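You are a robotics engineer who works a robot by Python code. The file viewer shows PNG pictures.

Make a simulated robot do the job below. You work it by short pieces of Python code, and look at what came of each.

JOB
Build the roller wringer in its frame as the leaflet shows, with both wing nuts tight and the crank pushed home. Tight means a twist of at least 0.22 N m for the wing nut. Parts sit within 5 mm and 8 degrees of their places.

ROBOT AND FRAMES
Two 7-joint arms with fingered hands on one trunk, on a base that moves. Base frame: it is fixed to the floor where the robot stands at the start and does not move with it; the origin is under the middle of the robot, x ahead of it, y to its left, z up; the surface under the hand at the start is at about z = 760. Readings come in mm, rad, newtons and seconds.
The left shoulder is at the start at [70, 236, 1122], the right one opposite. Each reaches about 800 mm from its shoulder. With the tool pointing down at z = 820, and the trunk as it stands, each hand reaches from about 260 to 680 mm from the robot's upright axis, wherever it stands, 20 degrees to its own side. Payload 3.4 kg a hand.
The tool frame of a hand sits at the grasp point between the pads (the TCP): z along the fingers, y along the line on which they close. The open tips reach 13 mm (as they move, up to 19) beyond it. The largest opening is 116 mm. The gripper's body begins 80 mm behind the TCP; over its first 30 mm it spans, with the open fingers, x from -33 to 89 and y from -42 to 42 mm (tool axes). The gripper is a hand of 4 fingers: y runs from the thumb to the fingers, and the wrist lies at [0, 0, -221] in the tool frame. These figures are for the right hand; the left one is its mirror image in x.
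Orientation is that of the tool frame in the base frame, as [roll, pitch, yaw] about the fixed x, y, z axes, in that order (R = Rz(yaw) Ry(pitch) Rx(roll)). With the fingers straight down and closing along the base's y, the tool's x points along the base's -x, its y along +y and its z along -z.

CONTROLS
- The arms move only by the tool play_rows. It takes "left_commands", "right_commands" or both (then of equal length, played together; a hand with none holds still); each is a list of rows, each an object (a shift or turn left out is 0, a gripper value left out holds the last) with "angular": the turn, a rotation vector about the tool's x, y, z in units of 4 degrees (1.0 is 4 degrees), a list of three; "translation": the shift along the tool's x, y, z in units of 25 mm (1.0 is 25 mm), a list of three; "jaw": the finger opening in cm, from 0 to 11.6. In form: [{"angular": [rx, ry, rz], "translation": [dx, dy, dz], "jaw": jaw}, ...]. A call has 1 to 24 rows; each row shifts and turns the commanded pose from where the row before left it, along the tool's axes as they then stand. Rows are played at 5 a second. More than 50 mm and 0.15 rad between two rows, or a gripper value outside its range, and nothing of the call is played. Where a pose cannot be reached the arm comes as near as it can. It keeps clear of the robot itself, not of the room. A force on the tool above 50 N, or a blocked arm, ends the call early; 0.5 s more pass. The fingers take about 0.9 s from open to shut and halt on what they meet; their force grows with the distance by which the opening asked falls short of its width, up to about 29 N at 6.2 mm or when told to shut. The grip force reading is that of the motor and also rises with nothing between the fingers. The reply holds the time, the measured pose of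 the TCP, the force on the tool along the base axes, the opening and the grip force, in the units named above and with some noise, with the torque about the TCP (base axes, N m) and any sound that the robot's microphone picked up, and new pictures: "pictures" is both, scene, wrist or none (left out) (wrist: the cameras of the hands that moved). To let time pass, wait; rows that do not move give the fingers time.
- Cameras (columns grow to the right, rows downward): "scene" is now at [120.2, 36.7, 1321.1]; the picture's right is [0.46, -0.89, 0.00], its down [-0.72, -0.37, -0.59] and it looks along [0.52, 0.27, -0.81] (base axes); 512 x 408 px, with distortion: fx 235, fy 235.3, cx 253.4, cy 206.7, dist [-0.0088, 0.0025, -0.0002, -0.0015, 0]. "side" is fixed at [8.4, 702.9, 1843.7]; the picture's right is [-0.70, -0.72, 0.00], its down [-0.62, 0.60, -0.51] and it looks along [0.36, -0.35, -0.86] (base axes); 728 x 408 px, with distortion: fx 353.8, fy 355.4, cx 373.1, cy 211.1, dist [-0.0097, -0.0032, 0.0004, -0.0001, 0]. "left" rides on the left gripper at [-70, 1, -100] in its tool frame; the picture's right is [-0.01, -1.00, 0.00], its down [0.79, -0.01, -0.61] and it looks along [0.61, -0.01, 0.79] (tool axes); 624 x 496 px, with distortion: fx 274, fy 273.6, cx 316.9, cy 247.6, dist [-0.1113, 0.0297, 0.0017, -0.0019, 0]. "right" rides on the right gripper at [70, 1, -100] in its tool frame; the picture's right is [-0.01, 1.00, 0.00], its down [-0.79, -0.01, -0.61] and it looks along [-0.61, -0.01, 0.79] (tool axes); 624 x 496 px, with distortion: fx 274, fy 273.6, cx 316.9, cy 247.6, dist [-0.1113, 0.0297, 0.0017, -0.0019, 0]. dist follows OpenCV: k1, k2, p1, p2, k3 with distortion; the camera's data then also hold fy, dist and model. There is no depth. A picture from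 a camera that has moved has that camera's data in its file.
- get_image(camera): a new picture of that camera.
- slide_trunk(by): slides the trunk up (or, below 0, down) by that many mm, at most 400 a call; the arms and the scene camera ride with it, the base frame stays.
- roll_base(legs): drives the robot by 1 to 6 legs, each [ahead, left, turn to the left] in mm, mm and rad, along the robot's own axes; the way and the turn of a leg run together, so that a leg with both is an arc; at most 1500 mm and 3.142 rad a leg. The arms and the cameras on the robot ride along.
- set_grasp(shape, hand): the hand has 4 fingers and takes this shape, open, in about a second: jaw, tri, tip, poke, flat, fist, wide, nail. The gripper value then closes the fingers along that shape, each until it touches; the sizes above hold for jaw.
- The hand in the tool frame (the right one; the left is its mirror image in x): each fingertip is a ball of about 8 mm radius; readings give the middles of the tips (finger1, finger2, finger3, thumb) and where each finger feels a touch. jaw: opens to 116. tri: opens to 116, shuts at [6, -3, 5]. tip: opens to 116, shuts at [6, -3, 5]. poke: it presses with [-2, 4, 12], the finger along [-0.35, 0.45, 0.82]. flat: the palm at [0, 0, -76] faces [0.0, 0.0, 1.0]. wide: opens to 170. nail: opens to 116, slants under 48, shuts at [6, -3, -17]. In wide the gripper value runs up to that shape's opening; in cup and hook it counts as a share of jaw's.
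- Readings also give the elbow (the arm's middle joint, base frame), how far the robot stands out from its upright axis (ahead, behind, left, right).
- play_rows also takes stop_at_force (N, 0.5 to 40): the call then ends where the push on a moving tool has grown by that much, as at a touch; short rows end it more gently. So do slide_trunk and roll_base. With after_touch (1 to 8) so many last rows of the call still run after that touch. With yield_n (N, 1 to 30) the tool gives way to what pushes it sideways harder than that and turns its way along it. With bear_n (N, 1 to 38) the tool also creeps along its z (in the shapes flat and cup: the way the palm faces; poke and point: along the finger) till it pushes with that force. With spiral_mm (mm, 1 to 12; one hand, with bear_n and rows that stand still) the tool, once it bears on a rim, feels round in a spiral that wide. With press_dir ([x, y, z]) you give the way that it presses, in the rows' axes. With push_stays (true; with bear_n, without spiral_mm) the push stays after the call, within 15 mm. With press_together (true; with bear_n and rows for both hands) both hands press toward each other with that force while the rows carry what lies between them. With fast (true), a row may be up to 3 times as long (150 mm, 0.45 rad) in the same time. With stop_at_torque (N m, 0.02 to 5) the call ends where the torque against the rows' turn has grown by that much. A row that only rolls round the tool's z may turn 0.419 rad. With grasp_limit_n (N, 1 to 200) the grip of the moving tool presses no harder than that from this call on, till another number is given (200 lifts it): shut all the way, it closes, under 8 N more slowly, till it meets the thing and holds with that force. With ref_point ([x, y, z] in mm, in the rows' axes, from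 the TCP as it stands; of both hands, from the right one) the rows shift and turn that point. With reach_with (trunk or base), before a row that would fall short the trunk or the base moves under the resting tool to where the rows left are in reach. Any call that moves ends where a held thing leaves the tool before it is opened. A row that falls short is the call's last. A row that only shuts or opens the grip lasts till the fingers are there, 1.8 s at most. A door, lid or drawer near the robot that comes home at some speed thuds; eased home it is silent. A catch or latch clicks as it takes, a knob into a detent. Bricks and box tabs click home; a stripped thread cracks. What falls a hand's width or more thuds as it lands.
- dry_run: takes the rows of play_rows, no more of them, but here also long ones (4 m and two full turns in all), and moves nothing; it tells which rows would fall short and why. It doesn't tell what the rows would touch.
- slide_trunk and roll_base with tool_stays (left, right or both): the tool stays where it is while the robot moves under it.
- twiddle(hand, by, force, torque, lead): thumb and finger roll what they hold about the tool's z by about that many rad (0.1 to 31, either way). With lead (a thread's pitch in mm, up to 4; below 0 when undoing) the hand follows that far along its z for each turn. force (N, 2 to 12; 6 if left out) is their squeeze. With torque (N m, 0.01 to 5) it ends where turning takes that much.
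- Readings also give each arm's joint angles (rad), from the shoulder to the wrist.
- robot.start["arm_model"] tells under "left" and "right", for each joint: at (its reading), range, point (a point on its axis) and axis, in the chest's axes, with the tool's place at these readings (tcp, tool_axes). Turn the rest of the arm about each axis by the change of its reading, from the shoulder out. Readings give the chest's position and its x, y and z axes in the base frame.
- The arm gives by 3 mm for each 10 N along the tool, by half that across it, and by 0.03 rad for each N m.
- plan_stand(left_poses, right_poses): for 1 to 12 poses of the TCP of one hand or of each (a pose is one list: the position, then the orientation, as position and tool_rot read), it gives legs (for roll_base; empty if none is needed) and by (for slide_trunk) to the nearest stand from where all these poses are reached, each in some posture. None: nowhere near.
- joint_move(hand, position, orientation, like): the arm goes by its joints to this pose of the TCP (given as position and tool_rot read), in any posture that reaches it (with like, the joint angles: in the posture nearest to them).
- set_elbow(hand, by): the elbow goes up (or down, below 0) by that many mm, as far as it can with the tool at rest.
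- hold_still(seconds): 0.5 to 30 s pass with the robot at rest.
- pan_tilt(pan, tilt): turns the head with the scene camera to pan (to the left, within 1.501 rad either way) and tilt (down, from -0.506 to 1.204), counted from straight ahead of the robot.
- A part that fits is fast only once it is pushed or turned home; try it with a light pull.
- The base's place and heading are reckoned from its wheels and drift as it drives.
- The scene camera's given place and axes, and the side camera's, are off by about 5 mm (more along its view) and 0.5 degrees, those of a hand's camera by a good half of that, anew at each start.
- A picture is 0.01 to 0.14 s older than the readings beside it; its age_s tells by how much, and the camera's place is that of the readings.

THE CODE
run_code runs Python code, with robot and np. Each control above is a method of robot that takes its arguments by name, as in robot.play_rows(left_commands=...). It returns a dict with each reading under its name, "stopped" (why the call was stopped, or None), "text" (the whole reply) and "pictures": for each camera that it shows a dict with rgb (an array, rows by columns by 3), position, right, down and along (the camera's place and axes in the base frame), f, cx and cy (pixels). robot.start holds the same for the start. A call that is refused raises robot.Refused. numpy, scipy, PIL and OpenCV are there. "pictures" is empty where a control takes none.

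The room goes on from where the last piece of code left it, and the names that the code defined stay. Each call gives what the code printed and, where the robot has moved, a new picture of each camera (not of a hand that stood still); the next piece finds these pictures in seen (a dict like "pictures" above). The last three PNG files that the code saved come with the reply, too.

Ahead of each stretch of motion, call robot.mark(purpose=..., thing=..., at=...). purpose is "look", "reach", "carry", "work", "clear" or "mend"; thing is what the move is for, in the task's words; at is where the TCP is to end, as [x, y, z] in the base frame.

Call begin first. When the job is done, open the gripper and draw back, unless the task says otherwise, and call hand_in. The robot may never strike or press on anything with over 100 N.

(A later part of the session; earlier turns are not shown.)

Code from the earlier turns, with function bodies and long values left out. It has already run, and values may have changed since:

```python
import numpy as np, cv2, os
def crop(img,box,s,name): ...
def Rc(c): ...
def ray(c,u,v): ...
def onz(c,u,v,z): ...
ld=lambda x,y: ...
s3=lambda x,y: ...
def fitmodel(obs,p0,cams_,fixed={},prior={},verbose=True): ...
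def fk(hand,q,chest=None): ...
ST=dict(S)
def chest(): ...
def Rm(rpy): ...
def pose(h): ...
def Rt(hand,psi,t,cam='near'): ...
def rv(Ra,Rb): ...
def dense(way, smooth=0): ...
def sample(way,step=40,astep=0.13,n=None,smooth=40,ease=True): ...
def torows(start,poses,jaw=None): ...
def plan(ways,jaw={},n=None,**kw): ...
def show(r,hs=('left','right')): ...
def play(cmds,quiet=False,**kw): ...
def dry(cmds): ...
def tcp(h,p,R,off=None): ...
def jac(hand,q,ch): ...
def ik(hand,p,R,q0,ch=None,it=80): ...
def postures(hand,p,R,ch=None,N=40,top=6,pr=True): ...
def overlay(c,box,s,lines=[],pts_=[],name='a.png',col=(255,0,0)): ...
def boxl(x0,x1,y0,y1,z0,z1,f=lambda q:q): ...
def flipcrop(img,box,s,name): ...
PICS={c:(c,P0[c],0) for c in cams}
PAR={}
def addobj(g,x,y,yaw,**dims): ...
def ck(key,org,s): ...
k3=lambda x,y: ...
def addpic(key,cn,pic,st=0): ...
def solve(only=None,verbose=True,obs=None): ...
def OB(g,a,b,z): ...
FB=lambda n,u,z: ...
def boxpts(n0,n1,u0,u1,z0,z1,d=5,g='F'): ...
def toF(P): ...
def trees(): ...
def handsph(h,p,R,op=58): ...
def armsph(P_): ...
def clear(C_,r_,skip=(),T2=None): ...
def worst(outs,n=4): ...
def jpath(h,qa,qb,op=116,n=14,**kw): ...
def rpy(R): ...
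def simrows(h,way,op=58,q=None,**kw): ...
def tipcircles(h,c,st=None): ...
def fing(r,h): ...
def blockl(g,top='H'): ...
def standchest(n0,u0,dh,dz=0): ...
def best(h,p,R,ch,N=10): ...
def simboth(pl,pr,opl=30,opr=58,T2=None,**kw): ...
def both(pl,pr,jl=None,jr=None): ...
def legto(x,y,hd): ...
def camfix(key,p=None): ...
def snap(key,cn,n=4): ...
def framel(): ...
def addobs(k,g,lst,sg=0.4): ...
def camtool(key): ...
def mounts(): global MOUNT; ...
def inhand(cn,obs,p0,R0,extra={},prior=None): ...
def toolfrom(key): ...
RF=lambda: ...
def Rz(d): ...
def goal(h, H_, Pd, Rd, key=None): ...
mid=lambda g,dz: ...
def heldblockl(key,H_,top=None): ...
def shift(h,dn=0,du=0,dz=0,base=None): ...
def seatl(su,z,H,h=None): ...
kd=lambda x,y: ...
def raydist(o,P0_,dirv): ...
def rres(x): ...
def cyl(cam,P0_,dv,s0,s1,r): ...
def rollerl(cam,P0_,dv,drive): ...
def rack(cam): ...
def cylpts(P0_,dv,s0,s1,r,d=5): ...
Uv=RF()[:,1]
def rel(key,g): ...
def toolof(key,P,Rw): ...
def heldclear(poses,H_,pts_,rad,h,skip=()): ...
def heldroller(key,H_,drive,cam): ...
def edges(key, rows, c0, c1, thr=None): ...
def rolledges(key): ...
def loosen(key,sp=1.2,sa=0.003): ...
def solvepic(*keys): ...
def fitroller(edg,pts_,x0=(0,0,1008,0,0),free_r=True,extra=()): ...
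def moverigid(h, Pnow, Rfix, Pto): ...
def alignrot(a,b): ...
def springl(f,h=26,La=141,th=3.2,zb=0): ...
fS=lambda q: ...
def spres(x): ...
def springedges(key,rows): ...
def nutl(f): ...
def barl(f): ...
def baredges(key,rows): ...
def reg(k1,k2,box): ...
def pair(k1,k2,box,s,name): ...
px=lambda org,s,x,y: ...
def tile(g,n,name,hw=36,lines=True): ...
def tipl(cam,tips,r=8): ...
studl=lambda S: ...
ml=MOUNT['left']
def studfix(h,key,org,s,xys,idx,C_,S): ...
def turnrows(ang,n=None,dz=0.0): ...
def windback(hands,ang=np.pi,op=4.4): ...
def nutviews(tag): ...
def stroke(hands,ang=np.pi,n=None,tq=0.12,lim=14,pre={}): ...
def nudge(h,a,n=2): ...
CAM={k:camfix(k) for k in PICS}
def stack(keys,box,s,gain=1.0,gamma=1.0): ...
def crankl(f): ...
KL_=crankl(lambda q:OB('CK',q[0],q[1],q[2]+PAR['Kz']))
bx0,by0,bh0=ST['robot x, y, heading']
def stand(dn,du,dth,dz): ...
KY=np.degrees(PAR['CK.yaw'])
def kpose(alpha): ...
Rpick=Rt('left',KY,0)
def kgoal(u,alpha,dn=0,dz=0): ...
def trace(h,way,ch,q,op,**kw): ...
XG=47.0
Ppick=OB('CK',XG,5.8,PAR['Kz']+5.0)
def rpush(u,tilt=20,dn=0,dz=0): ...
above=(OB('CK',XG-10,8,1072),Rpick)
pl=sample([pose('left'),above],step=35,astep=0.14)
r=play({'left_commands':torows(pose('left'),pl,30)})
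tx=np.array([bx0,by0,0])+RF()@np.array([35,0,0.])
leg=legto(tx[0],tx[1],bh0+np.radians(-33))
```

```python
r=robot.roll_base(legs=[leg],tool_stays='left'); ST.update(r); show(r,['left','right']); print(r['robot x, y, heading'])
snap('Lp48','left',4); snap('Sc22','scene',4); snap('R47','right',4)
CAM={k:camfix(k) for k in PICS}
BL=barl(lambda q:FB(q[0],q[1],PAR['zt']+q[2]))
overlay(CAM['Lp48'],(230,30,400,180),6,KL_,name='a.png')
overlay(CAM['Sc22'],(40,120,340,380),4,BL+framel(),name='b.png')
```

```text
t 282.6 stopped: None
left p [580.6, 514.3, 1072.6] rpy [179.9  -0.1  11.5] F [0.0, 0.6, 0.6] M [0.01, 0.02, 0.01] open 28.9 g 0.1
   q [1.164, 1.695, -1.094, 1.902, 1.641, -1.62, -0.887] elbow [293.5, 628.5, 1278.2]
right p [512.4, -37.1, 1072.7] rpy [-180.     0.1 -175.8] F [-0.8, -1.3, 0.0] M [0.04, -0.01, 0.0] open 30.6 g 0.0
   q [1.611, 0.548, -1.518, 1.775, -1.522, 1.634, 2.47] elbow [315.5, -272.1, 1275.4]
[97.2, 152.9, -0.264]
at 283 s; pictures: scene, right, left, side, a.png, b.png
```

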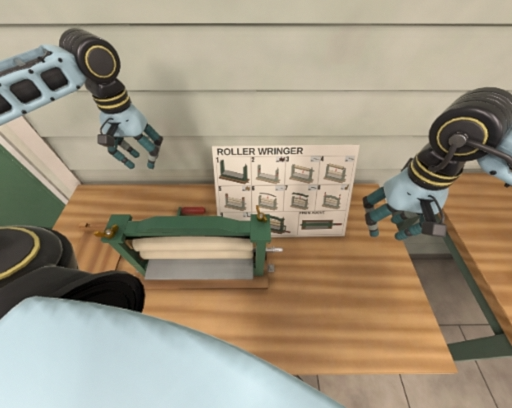

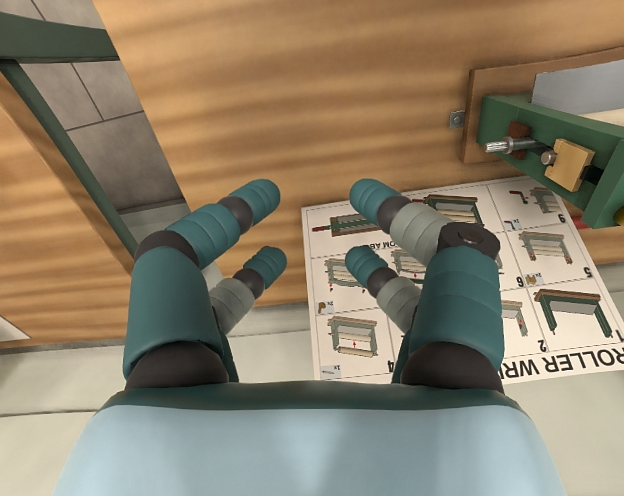

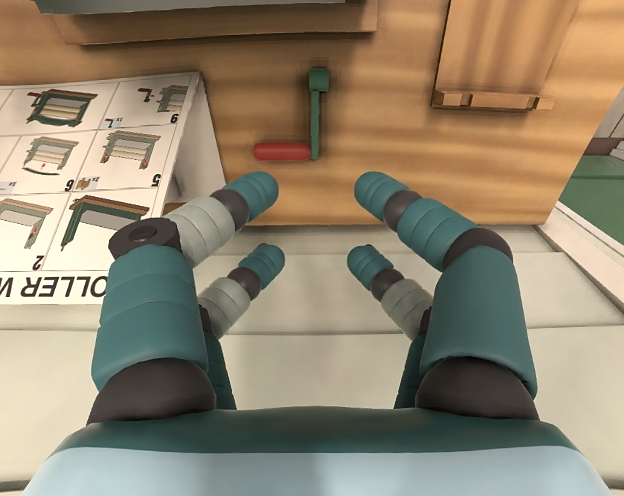

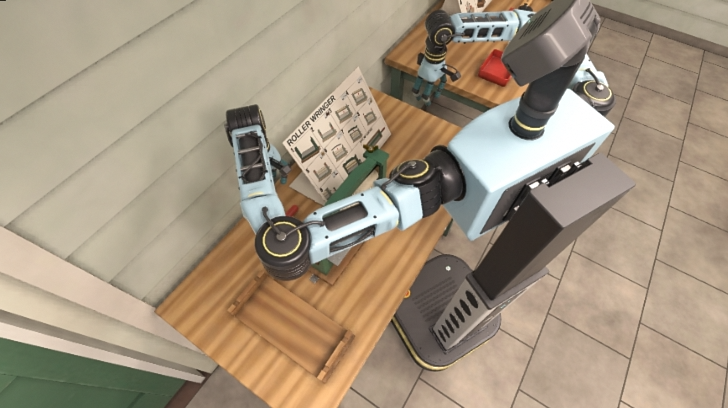

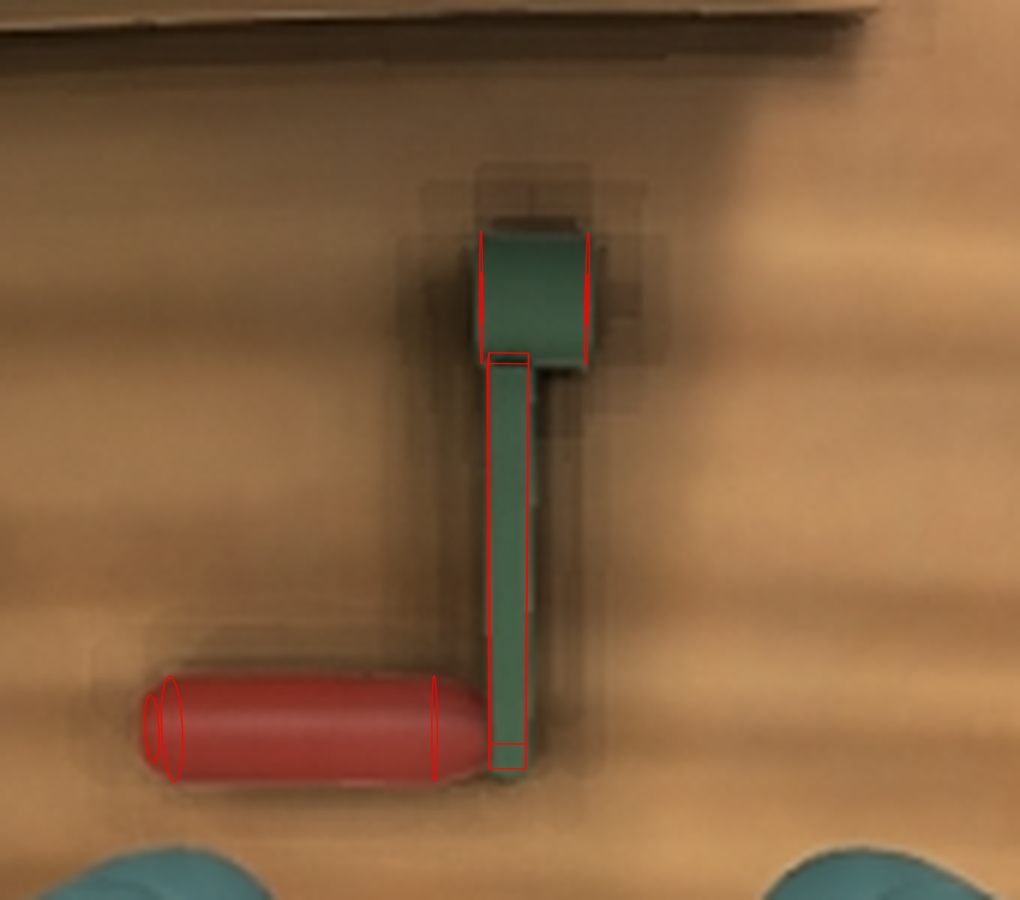

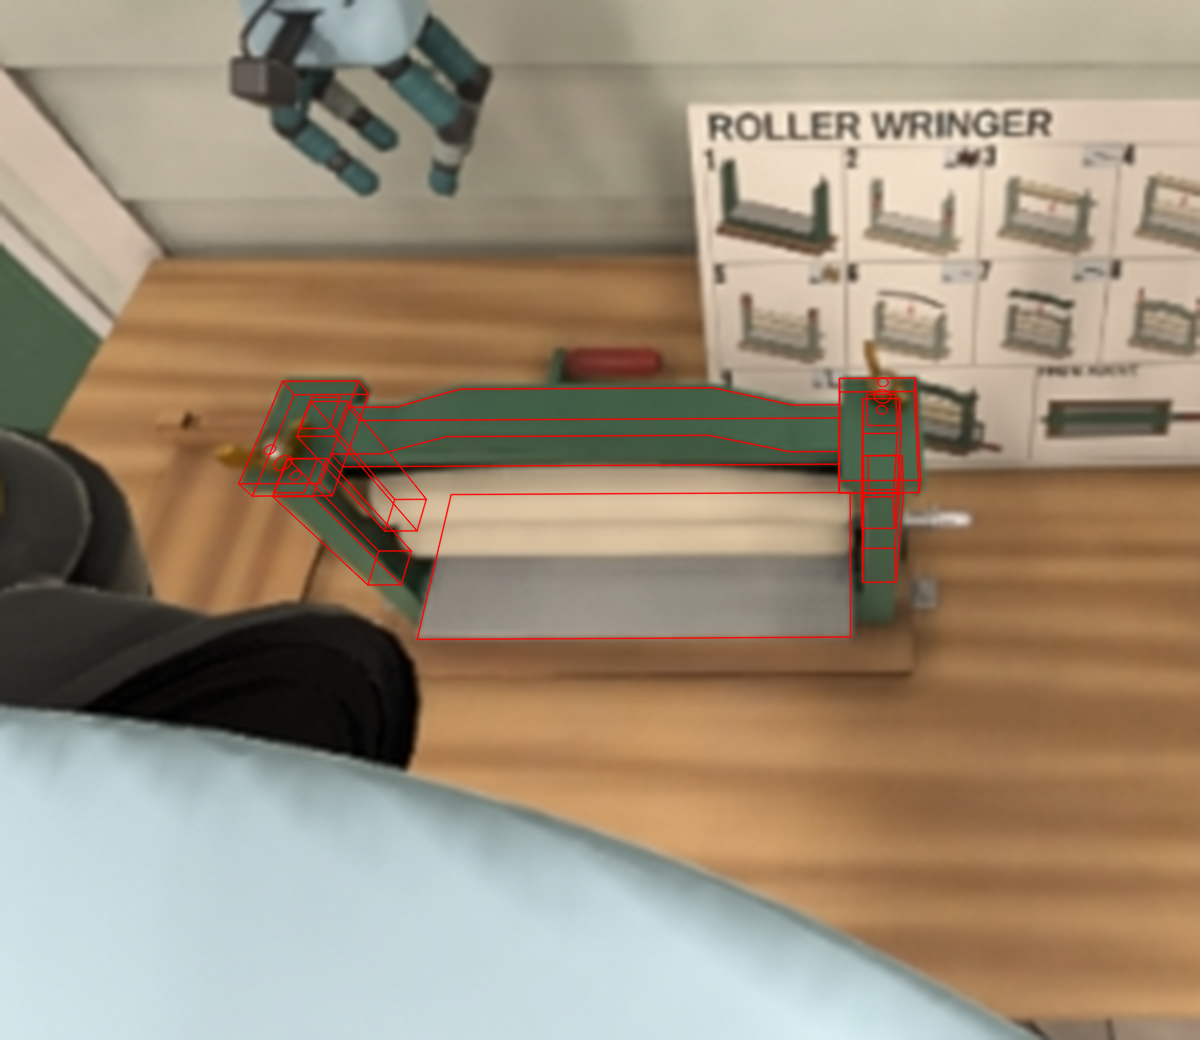

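```python
pL,RL=pose('left'); pR,RR=pose('right')
preK=(Ppick+[0,0,34],Rpick)
wR=rpush(-345,25)
n=max(len(sample([(pL,RL),preK],step=36)),len(sample([(pR,RR),wR],step=36,astep=0.14)))
pl=sample([(pL,RL),preK],step=36,n=n); pr=sample([(pR,RR),wR],step=36,astep=0.14,n=n)
simboth(pl,pr,30,20)
c,pl,pr=both(pl,pr,jr=[30-28*min(1,(i+1)/6) if i in(5,) else None for i in range(n)])
rr=dry(c)
if 'every row' in rr['text']:
    r=play(c)
    snap('Lp49','left',4); snap('R48','right',4)
    CAM={k:camfix(k) for k in PICS}
    overlay(CAM['Lp49'],(150,30,420,300),4,KL_,name='a.png')
```

```text
ikerr [0. 0.] arms apart 352 
 L [('table', 38), ('bar', 40), ('postL', 49), ('ro2', 50)] [ 0.83  1.36 -1.44  1.52  1.43 -0.97 -0.91] 
 R [('table', 109), ('ro1', 109), ('leaflet', 132), ('LB', 147)] [ 0.93  0.34 -1.23  0.86 -0.94  1.43 -0.28]
16 rows; every row is in reach
left fingertips at the last pose, as now bent (base frame): [[581.0, 488.0, 807.0], [618.0, 496.0, 807.0], [609.0, 541.0, 807.0], [572.0, 533.0, 807.0]]
right fingertips at the last pose, as now bent (base frame): [[517.0, 18.0, 890.0], [513.0, 34.0, 924.0], [558.0, 44.0, 924.0], [561.0, 29.0, 890.0]]
t 287.0 stopped: None
left p [595.0, 512.6, 811.7] rpy [179.9   0.   11.5] F [-0.7, -0.8, -0.2] M [0.0, 0.01, -0.03] open 28.9 g 0.1
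   q [0.782, 1.363, -1.379, 1.538, 1.415, -0.983, -0.902] elbow [357.2, 598.7, 1210.7]
right p [538.9, 28.0, 909.5] rpy [179.7  65.3 -77.1] F [0.3, 0.2, -0.2] M [0.03, -0.01, 0.0] open 0.0 g 13.8
   q [0.916, 0.34, -1.208, 0.873, -0.962, 1.433, -0.272] elbow [299.0, -211.2, 1106.0]
  > left joints allow a turn about the tool's z of: [2.094, -3.84]
  > right joints allow a turn about the tool's z of: [3.491, -2.793]
at 287 s; pictures: scene, right, left, side, a.png
```

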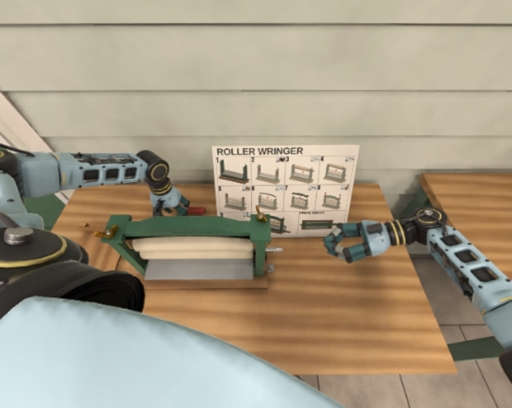

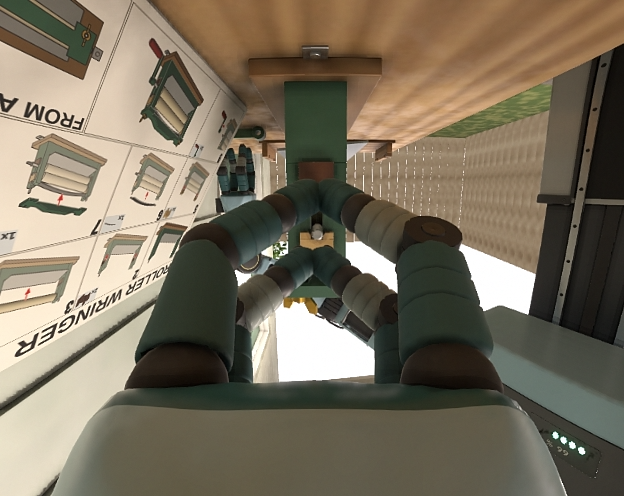

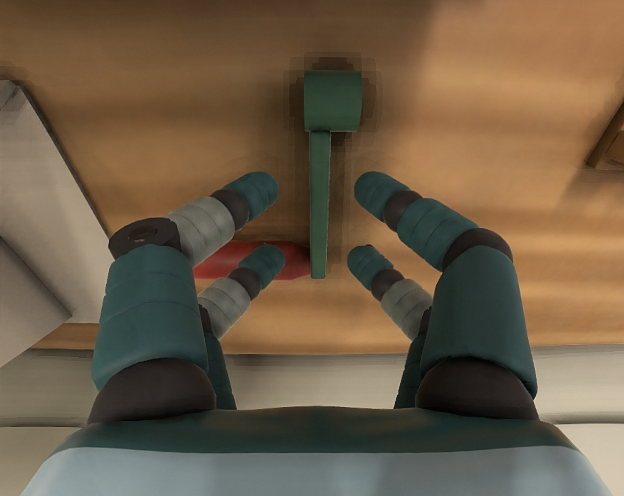

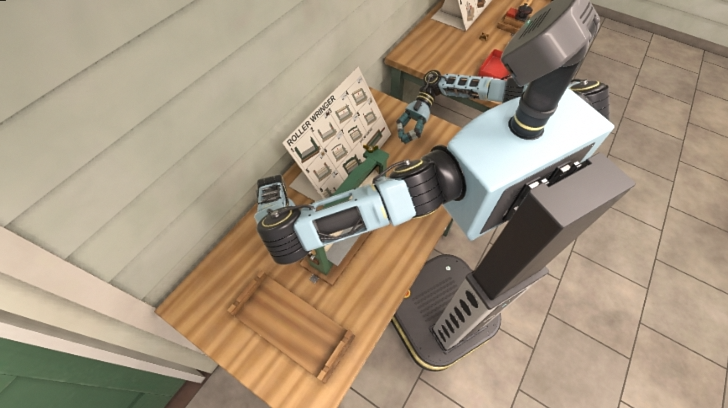

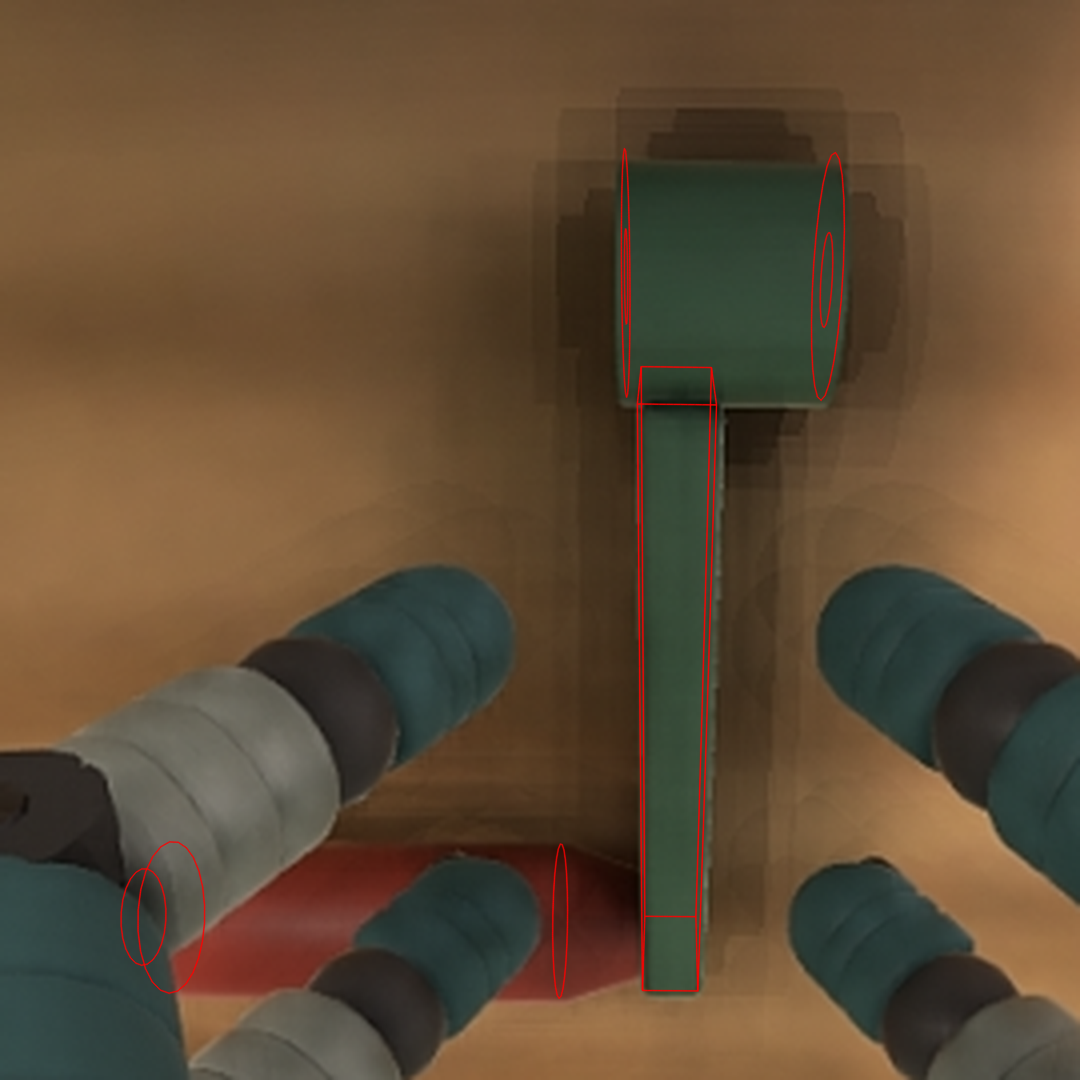

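```python
p,R=pose('left')
tg=p+R@np.array([0.3,-1.7,0]); tg[2]=778.6
w=[(tg+[0,0,20],Rpick),(tg+[0,0,6],Rpick),(tg,Rpick)]
r=play({'left_commands':torows((p,R),w,[26,22,20])},stop_at_force=5)
if not r['stopped']:
    r=robot.play_rows(left_commands=[{'jaw':0}],grasp_limit_n=200); ST.update(r); show(r,['left'])
snap('Lp50','left',4); snap('R49','right',3)
CAM={k:camfix(k) for k in PICS}
overlay(CAM['Lp50'],(170,70,420,330),4,KL_,name='a.png')
```

```text
t 288.9 stopped: None
left p [594.7, 516.9, 779.1] rpy [-179.7    0.1   12.2] F [0.0, 0.2, -0.6] M [-0.01, 0.01, 0.02] open 19.7 g 0.2
   q [0.798, 1.286, -1.468, 1.428, 1.429, -0.908, -0.922] elbow [365.6, 591.6, 1193.3]
  > left joints allow a turn about the tool's z of: [2.094, -3.84]
t 290.2 stopped: None
left p [594.7, 516.8, 778.8] rpy [-179.8    0.1   12.1] F [0.1, -0.5, -0.3] M [-0.05, -0.03, -0.05] open 3.8 g 29.1
   q [0.798, 1.286, -1.471, 1.428, 1.429, -0.906, -0.922] elbow [367.5, 591.1, 1192.7]
  > left_mean force: [-0.01, -0.33, 0.38]
  > left_touch: [[-18.7, 5.7, 5.1], [18.7, 5.5, 5.3], [19.5, -4.0, 3.5], [-19.4, -3.7, 4.0]]
  > right_mean force: [0.11, 0.01, -0.13]
  > left joints allow a turn about the tool's z of: [2.094, -3.84]
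at 290 s; pictures: scene, left, side, a.png
```

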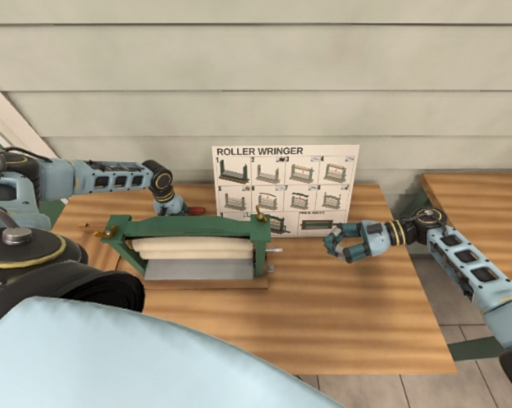

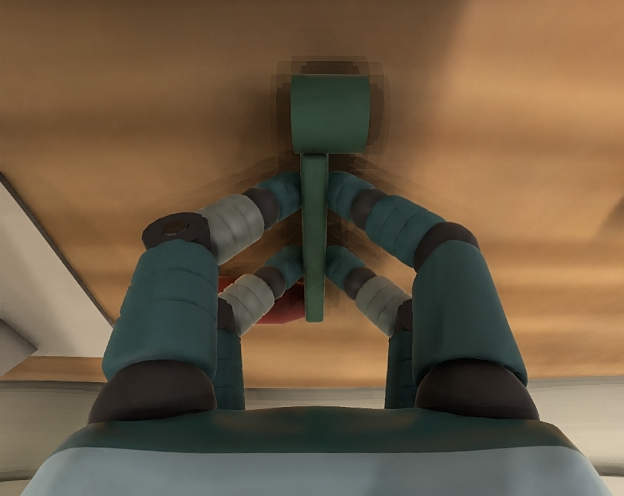

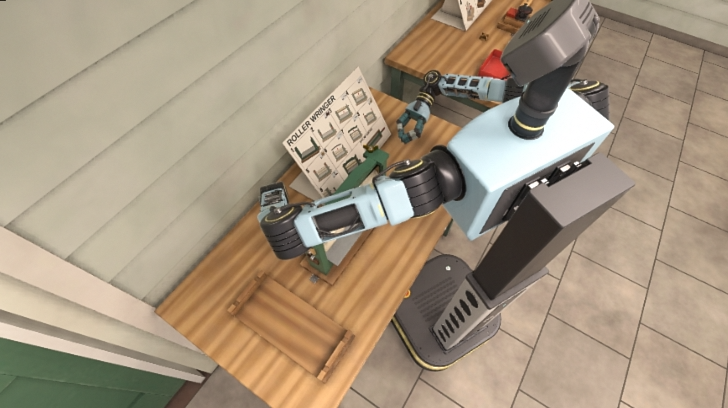

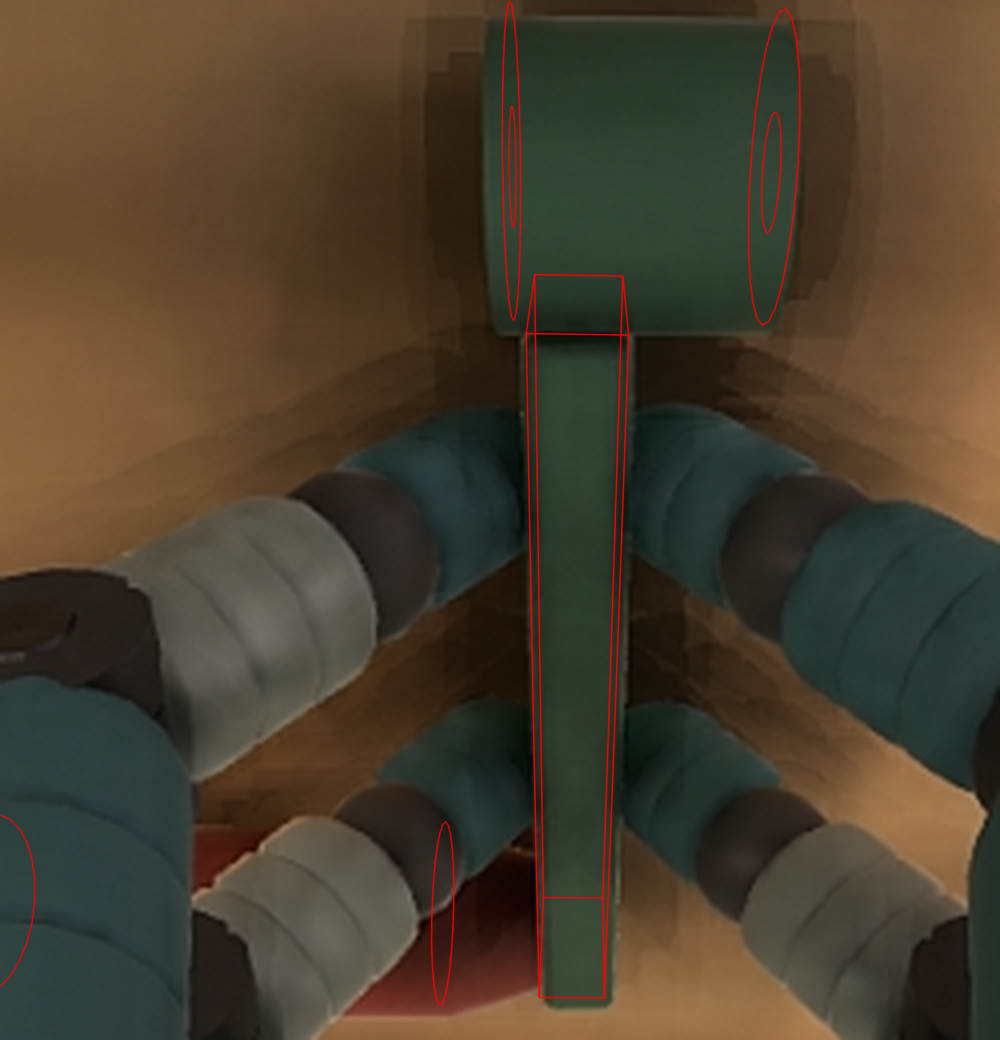

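```python
def hubfit(key,org,s,top,bot,zt,r=None):
    # silhouette ends of the hub (outer, inner) on its two sides -> centres of both faces in the tool frame
    k=ck(key,org,s); out=[]
    for a,b in zip(top,bot):
        o,d1=ray(ml,*k(*a)[1:]); o,d2=ray(ml,*k(*b)[1:]); d=d1+d2; d/=np.linalg.norm(d); half=np.arccos(d1@d2)/2
        D=(zt-o[2])/d[2] if r is None else r/np.sin(half); out.append(o+d*D); print(out[-1],'radius %.2f'%(D*np.sin(half)))
    return out
p,R=pose('left')
hubfit('Lp50',(170,70),4,[(487,19),(790,21)],[(495,334),(773,334)],p[2]-773.2)
k=ck('Lp50',(170,70),4)
for xy in[(521,337),(635,337),(541,1007),(612,1007)]: print(onz(ml,*k(*xy)[1:],p[2]-782.5))
```

```text
[-47.63   8.61   5.6 ] radius 12.90
[-47.94 -16.77   5.6 ] radius 12.86
[-36.88   5.78  -3.7 ]
[-36.98  -3.94  -3.7 ]
[54.41  5.69 -3.7 ]
[54.31 -3.96 -3.7 ]
at 290 s; pictures: none, as the robot has not moved
```

```python
PAR.update(KL=25.3,Ky=2.85,Kt=9.7,Kr=12.9,Ka0=10.9,Ka1=102.2,Khy=-80.5,Kz=773.3)
HK=(np.array([-47.8,8.6,5.6]),np.diag([1.,-1,-1]))
AL=28
g1=kgoal(-259,AL)
p,R=pose('left'); R0k=Rt('left',13.12,0)
way=[(p+[0,0,45],R),(FB(150,100,985),R0k),(FB(128,-20,1030),R0k),(FB(122,-200,1025),R0k),(FB(100,-256,960),kgoal(-259,12)[1]),g1]
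pl=sample([(p,R)]+way,step=38,astep=0.12,smooth=45)
ptsK=np.array([(0,y,0) for y in(6,19)]+[(x,7.7,0) for x in range(20,101,10)]+[(95,y,0) for y in range(-75,0,10)],float); radK=np.r_[[14.5]*2,[10.5]*9,[13]*8]
heldclear(pl[1:],HK,ptsK,radK,'left',skip=('table',))
simboth(pl,[pose('right')]*len(pl),8,2,skip=('table',))
q=np.array(ST['left_joint angles'])
for P_,R_ in pl:
    q,e,PP=ik('left',P_,R_,q,it=25); a,b=handsph('left',P_,R_,8); c_,d_=armsph(PP); print(toF(P_).round(),worst([clear(a,b,skip=('table',))],2),worst([clear(c_,d_)],2),toF(PP[3]).round())
c={'left_commands':torows((p,R),pl)}
rr=dry(c)
```

```text
held [('ro1', 3), ('nuts', 21), ('bar', 25), ('leaflet', 31)] to own arm 161
ikerr [0. 0.] arms apart 53 
 L [('ro1', 17), ('nuts', 36), ('postR', 40), ('bar', 40)] [ 1.02  0.41 -1.28  1.14  1.54 -1.6  -0.42] 
 R [('ro1', 107), ('leaflet', 133), ('LB', 146), ('postR', 152)] [ 0.92  0.32 -1.21  0.84 -0.96  1.44 -0.28]
[166. 116. 797.] [('postL', 53), ('ro1', 53)] [('bar', 47), ('postL', 58)] [ -43.  243. 1200.]
[164. 114. 833.] [('ro2', 51), ('postL', 52)] [('bar', 69), ('nuts', 81)] [ -51.  255. 1218.]
[161. 111. 869.] [('bar', 45), ('postL', 52)] [('bar', 92), ('nuts', 97)] [ -60.  265. 1233.]
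[158. 108. 905.] [('bar', 42), ('postL', 54)] [('bar', 114), ('nuts', 116)] [ -69.  273. 1245.]
[154. 104. 941.] [('bar', 51), ('postL', 72)] [('bar', 136), ('nuts', 137)] [ -77.  279. 1256.]
[150.  93. 975.] [('bar', 66), ('nuts', 96)] [('nuts', 156), ('bar', 157)] [ -81.  282. 1261.]
[144.  65. 998.] [('bar', 79), ('leaflet', 101)] [('nuts', 165), ('bar', 168)] [ -73.  276. 1258.]
[ 138.   32. 1011.] [('leaflet', 86), ('bar', 88)] [('nuts', 164), ('bar', 171)] [ -58.  265. 1251.]
[ 132.   -2. 1022.] [('leaflet', 82), ('bar', 88)] [('nuts', 157), ('postL', 168)] [ -40.  250. 1243.]
[ 128.  -38. 1028.] [('bar', 84), ('leaflet', 86)] [('nuts', 142), ('postL', 155)] [ -21.  228. 1233.]
[ 126.  -74. 1029.] [('bar', 83), ('nuts', 83)] [('nuts', 131), ('postL', 141)] [  -2.  202. 1224.]
[ 125. -110. 1027.] [('nuts', 62), ('bar', 68)] [('nuts', 123), ('postL', 132)] [  15.  172. 1216.]
[ 124. -147. 1026.] [('nuts', 55), ('bar', 65)] [('nuts', 118), ('bar', 124)] [  27.  140. 1210.]
[ 122. -182. 1022.] [('nuts', 54), ('bar', 62)] [('bar', 116), ('nuts', 119)] [  36.  107. 1205.]
[ 116. -214. 1006.] [('bar', 57), ('nuts', 59)] [('bar', 108), ('nuts', 121)] [  39.   76. 1197.]
[ 106. -238.  980.] [('bar', 57), ('postR', 64)] [('bar', 96), ('nuts', 122)] [  37.   50. 1185.]
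[  92. -251.  949.] [('bar', 55), ('postR', 62)] [('bar', 81), ('nuts', 102)] [  32.   32. 1171.]
[  73. -253.  918.] [('bar', 48), ('ro1', 50)] [('bar', 65), ('nuts', 75)] [  25.   25. 1155.]
[  54. -251.  888.] [('ro1', 23), ('postR', 44)] [('nuts', 49), ('bar', 49)] [  17.   19. 1139.]
[  44. -250.  873.] [('ro1', 17), ('postR', 40)] [('nuts', 36), ('bar', 40)] [  13.   16. 1131.]
20 rows; every row is in reach
left fingertips at the last pose, as now bent (base frame): [[542.0, 117.0, 877.0], [575.0, 125.0, 860.0], [571.0, 144.0, 860.0], [538.0, 136.0, 878.0]]
at 290 s; pictures: scene, side
```

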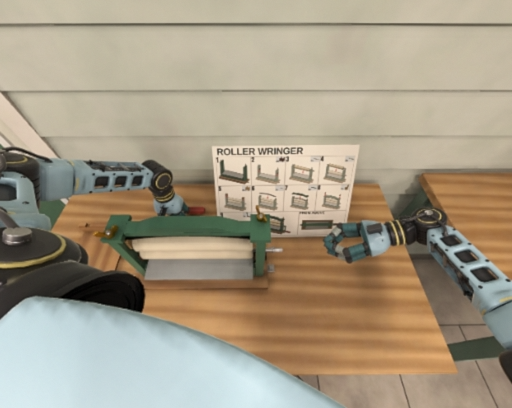

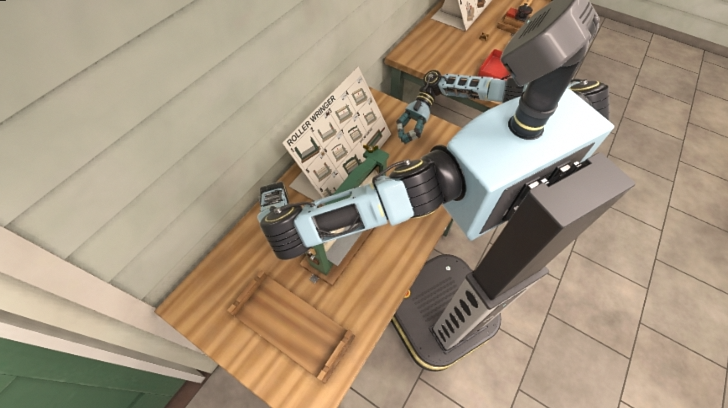

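```python
robot.mark(purpose='carry',thing='crank',at=kgoal(-227,AL)[0].round().tolist())
r=play(c)
snap('Lp51','left',5); snap('R50','right',5); snap('Sc23','scene',6)
CAM={k:camfix(k) for k in PICS}
def spigl(n_=-1.0,z_=890.2,du=0):
    A=np.linspace(0,2*np.pi,21); return [[FB(n_+r_*np.cos(a),u_+du,z_+r_*np.sin(a)) for a in A] for u_,r_ in((-224,4),(-222.5,5),(-201.5,5),(-201.5,9),(-197.5,9))]
p,R=pose('left'); Pk=p+R@HK[0]; Rk=R@HK[1]; print(toF(Pk),RF().T@Rk)
KL_=crankl(lambda q:Pk+Rk@q)
overlay(CAM['Lp51'],(270,40,480,180),5.5,KL_+spigl(),name='a.png')
overlay(CAM['Sc23'],(255,215,335,275),13,KL_+spigl(),name='b.png')
overlay(CAM['R50'],(230,130,400,280),6,KL_+spigl(),name='c.png')
```

```text
t 295.0 stopped: None
left p [558.6, 130.2, 872.3] rpy [-179.7   28.1   13. ] F [0.4, -0.7, -2.3] M [0.08, 0.04, -0.02] open 4.0 g 29.1
   q [1.011, 0.403, -1.274, 1.152, 1.531, -1.607, -0.403] elbow [467.1, 383.4, 1130.7]
  > left_touch: [[-19.0, 5.9, 4.6], [18.7, 5.7, 4.3], [19.4, -4.7, 3.9], [-18.3, -4.3, 3.9]]
  > left joints allow a turn about the tool's z of: [2.443, -3.316]
[  -1.83 -261.17  889.86] [[ 0.88  0.    0.47]
 [-0.    1.   -0.01]
 [-0.47  0.    0.88]]
at 295 s; pictures: scene, left, side, a.png, b.png, c.png
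```

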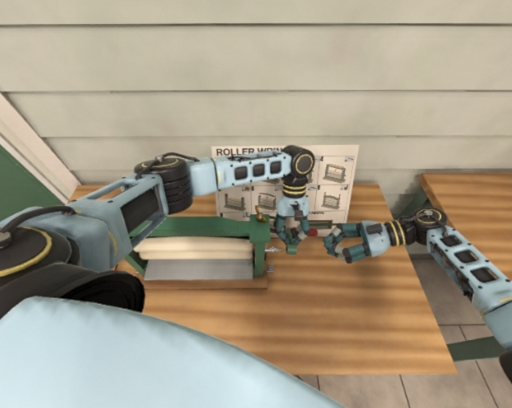

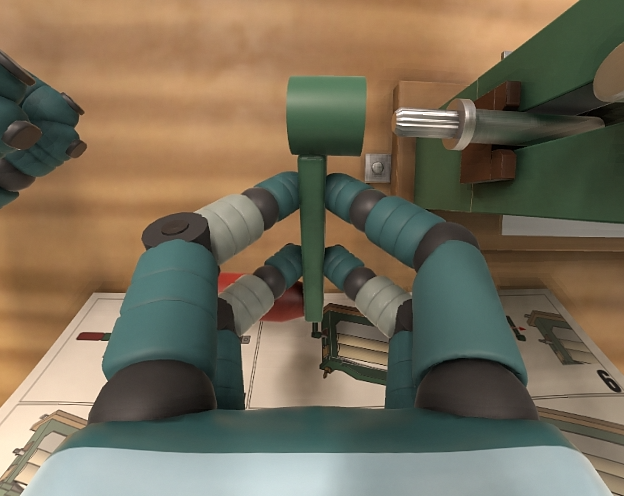

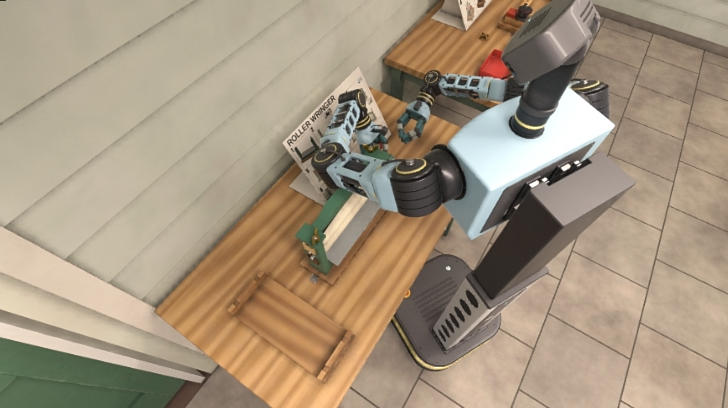

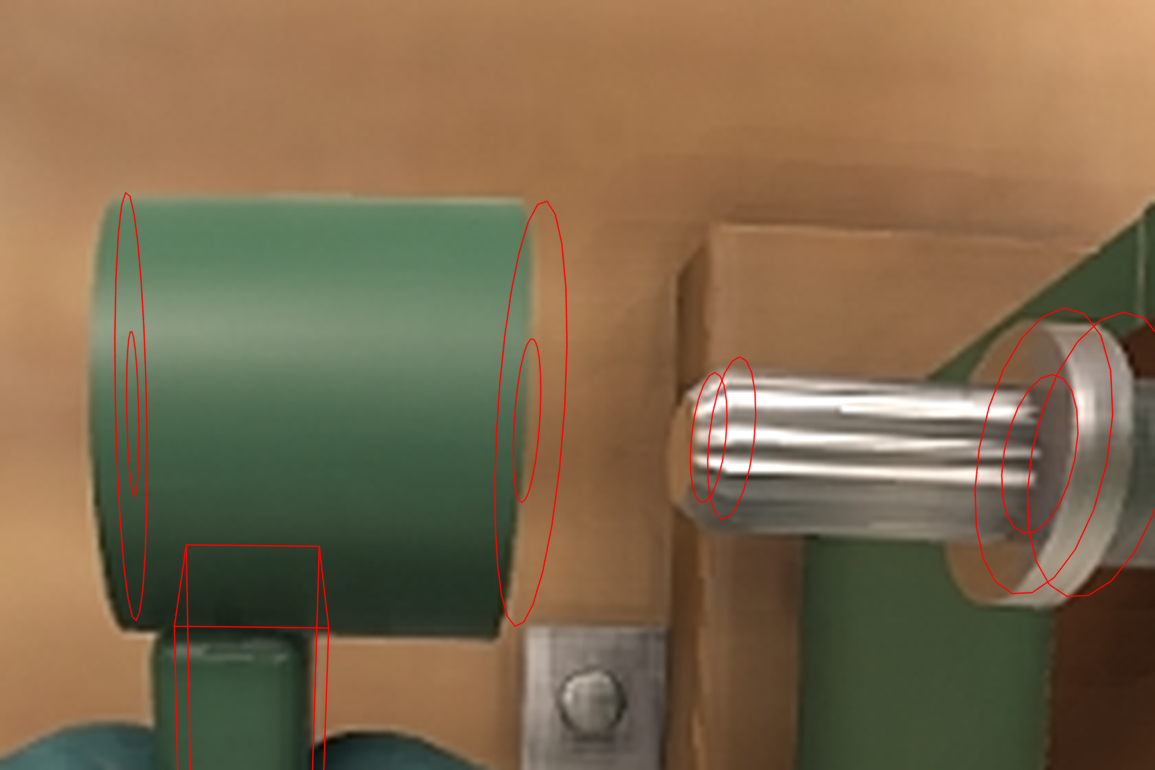

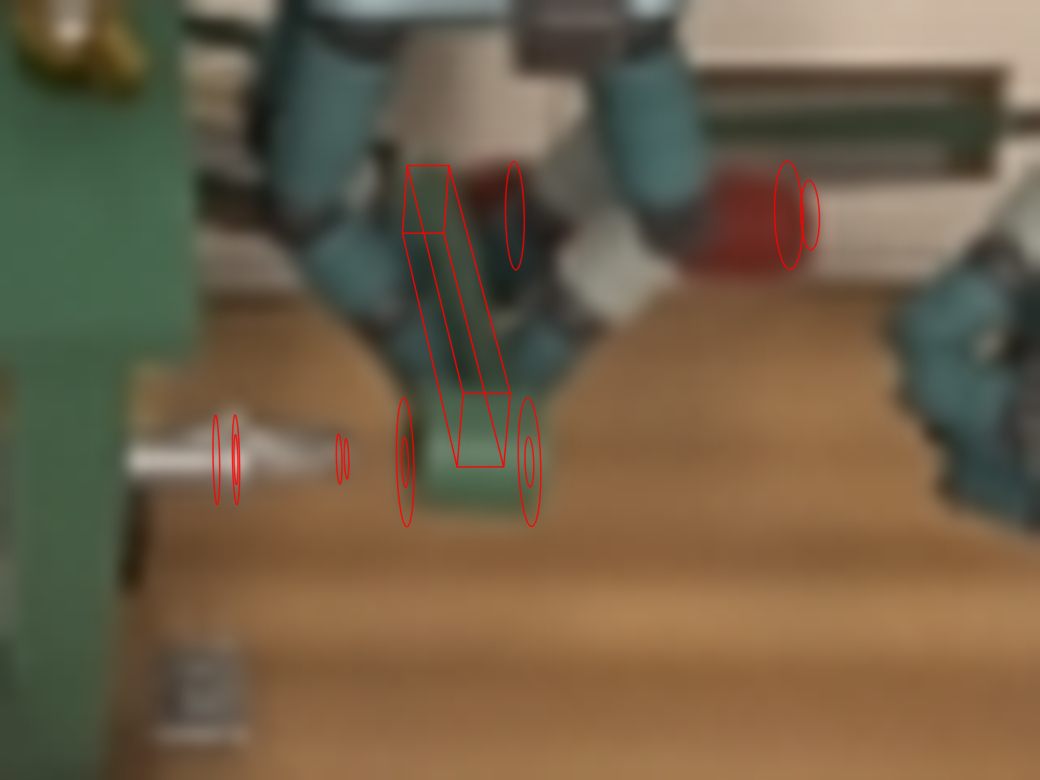

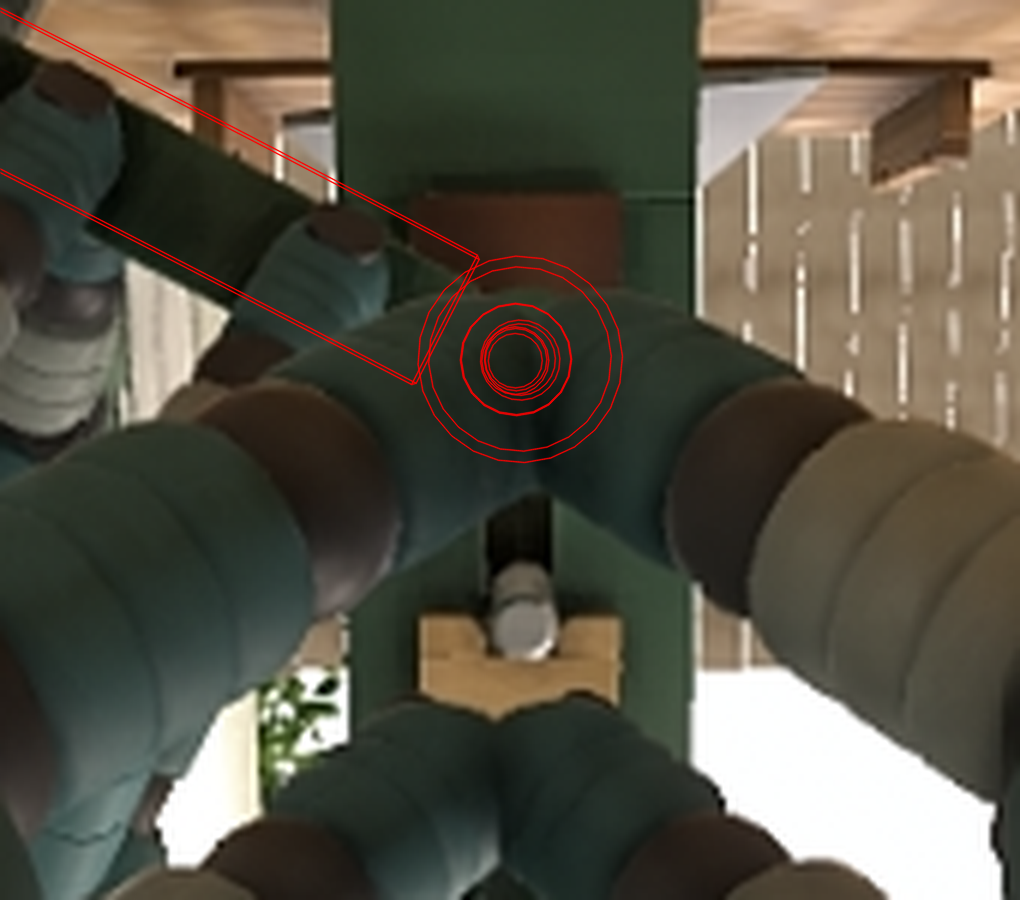

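```python
p,R=pose('left')
print('hub'); Ho,Hi=hubfit('Lp51',(270,40),5.5,[(108,197),(527,202)],[(125,632),(499,640)],None,r=12.9)
print('spigot'); S1,S2=hubfit('Lp51',(270,40),5.5,[(724,373),(960,379)],[(712,533),(945,540)],None,r=5.0)
print('collar'); hubfit('Lp51',(270,40),5.5,[(1040,320)],[(995,604)],None,r=9.0)
print('by readings',R.T@(FB(-1,-222,890.2)-p),R.T@(FB(-1,-201.5,890.2)-p),R.T@Uv)
k=ck('Lp51',(270,40),5.5)
crop(PICS['Lp51'][1]['rgb'],(200,145,350,335),5,'a.png')
im=np.clip((PICS['R50'][1]['rgb'].astype(np.float32)/255)**0.6*255,0,255).astype(np.uint8)
cR=dict(CAM['R50']); cR['rgb']=im
A=np.linspace(0,2*np.pi,21)
overlay(cR,(150,60,400,280),4.5,[[FB(6*np.cos(a),-190,934.2+6*np.sin(a)) for a in A],[FB(-31.6,-175.8,800),FB(-31.6,-175.8,985)],[FB(31.6,-175.8,800),FB(31.6,-175.8,985)],[FB(-66,-196,779),FB(66,-196,779)],[FB(-17.5,-181.5,969.6),FB(17.5,-181.5,969.6)]]+KL_,name='b.png')
crop(PICS['Sc23'][1]['rgb'],(262,236,304,264),26,'c.png')
```

```text
hub
[-47.37   9.11   4.86] radius 12.90
[-47.59 -15.76   3.6 ] radius 12.90
spigot
[-45.78 -30.07   7.21] radius 5.00
[-46.5  -45.21   5.33] radius 5.00
collar
[-46.07 -50.5    6.95] radius 9.00
by readings [-47.29 -30.57   5.13] [-47.32 -51.07   5.24] [-0.   -1.    0.01]
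at 295 s; pictures: a.png, b.png, c.png
```

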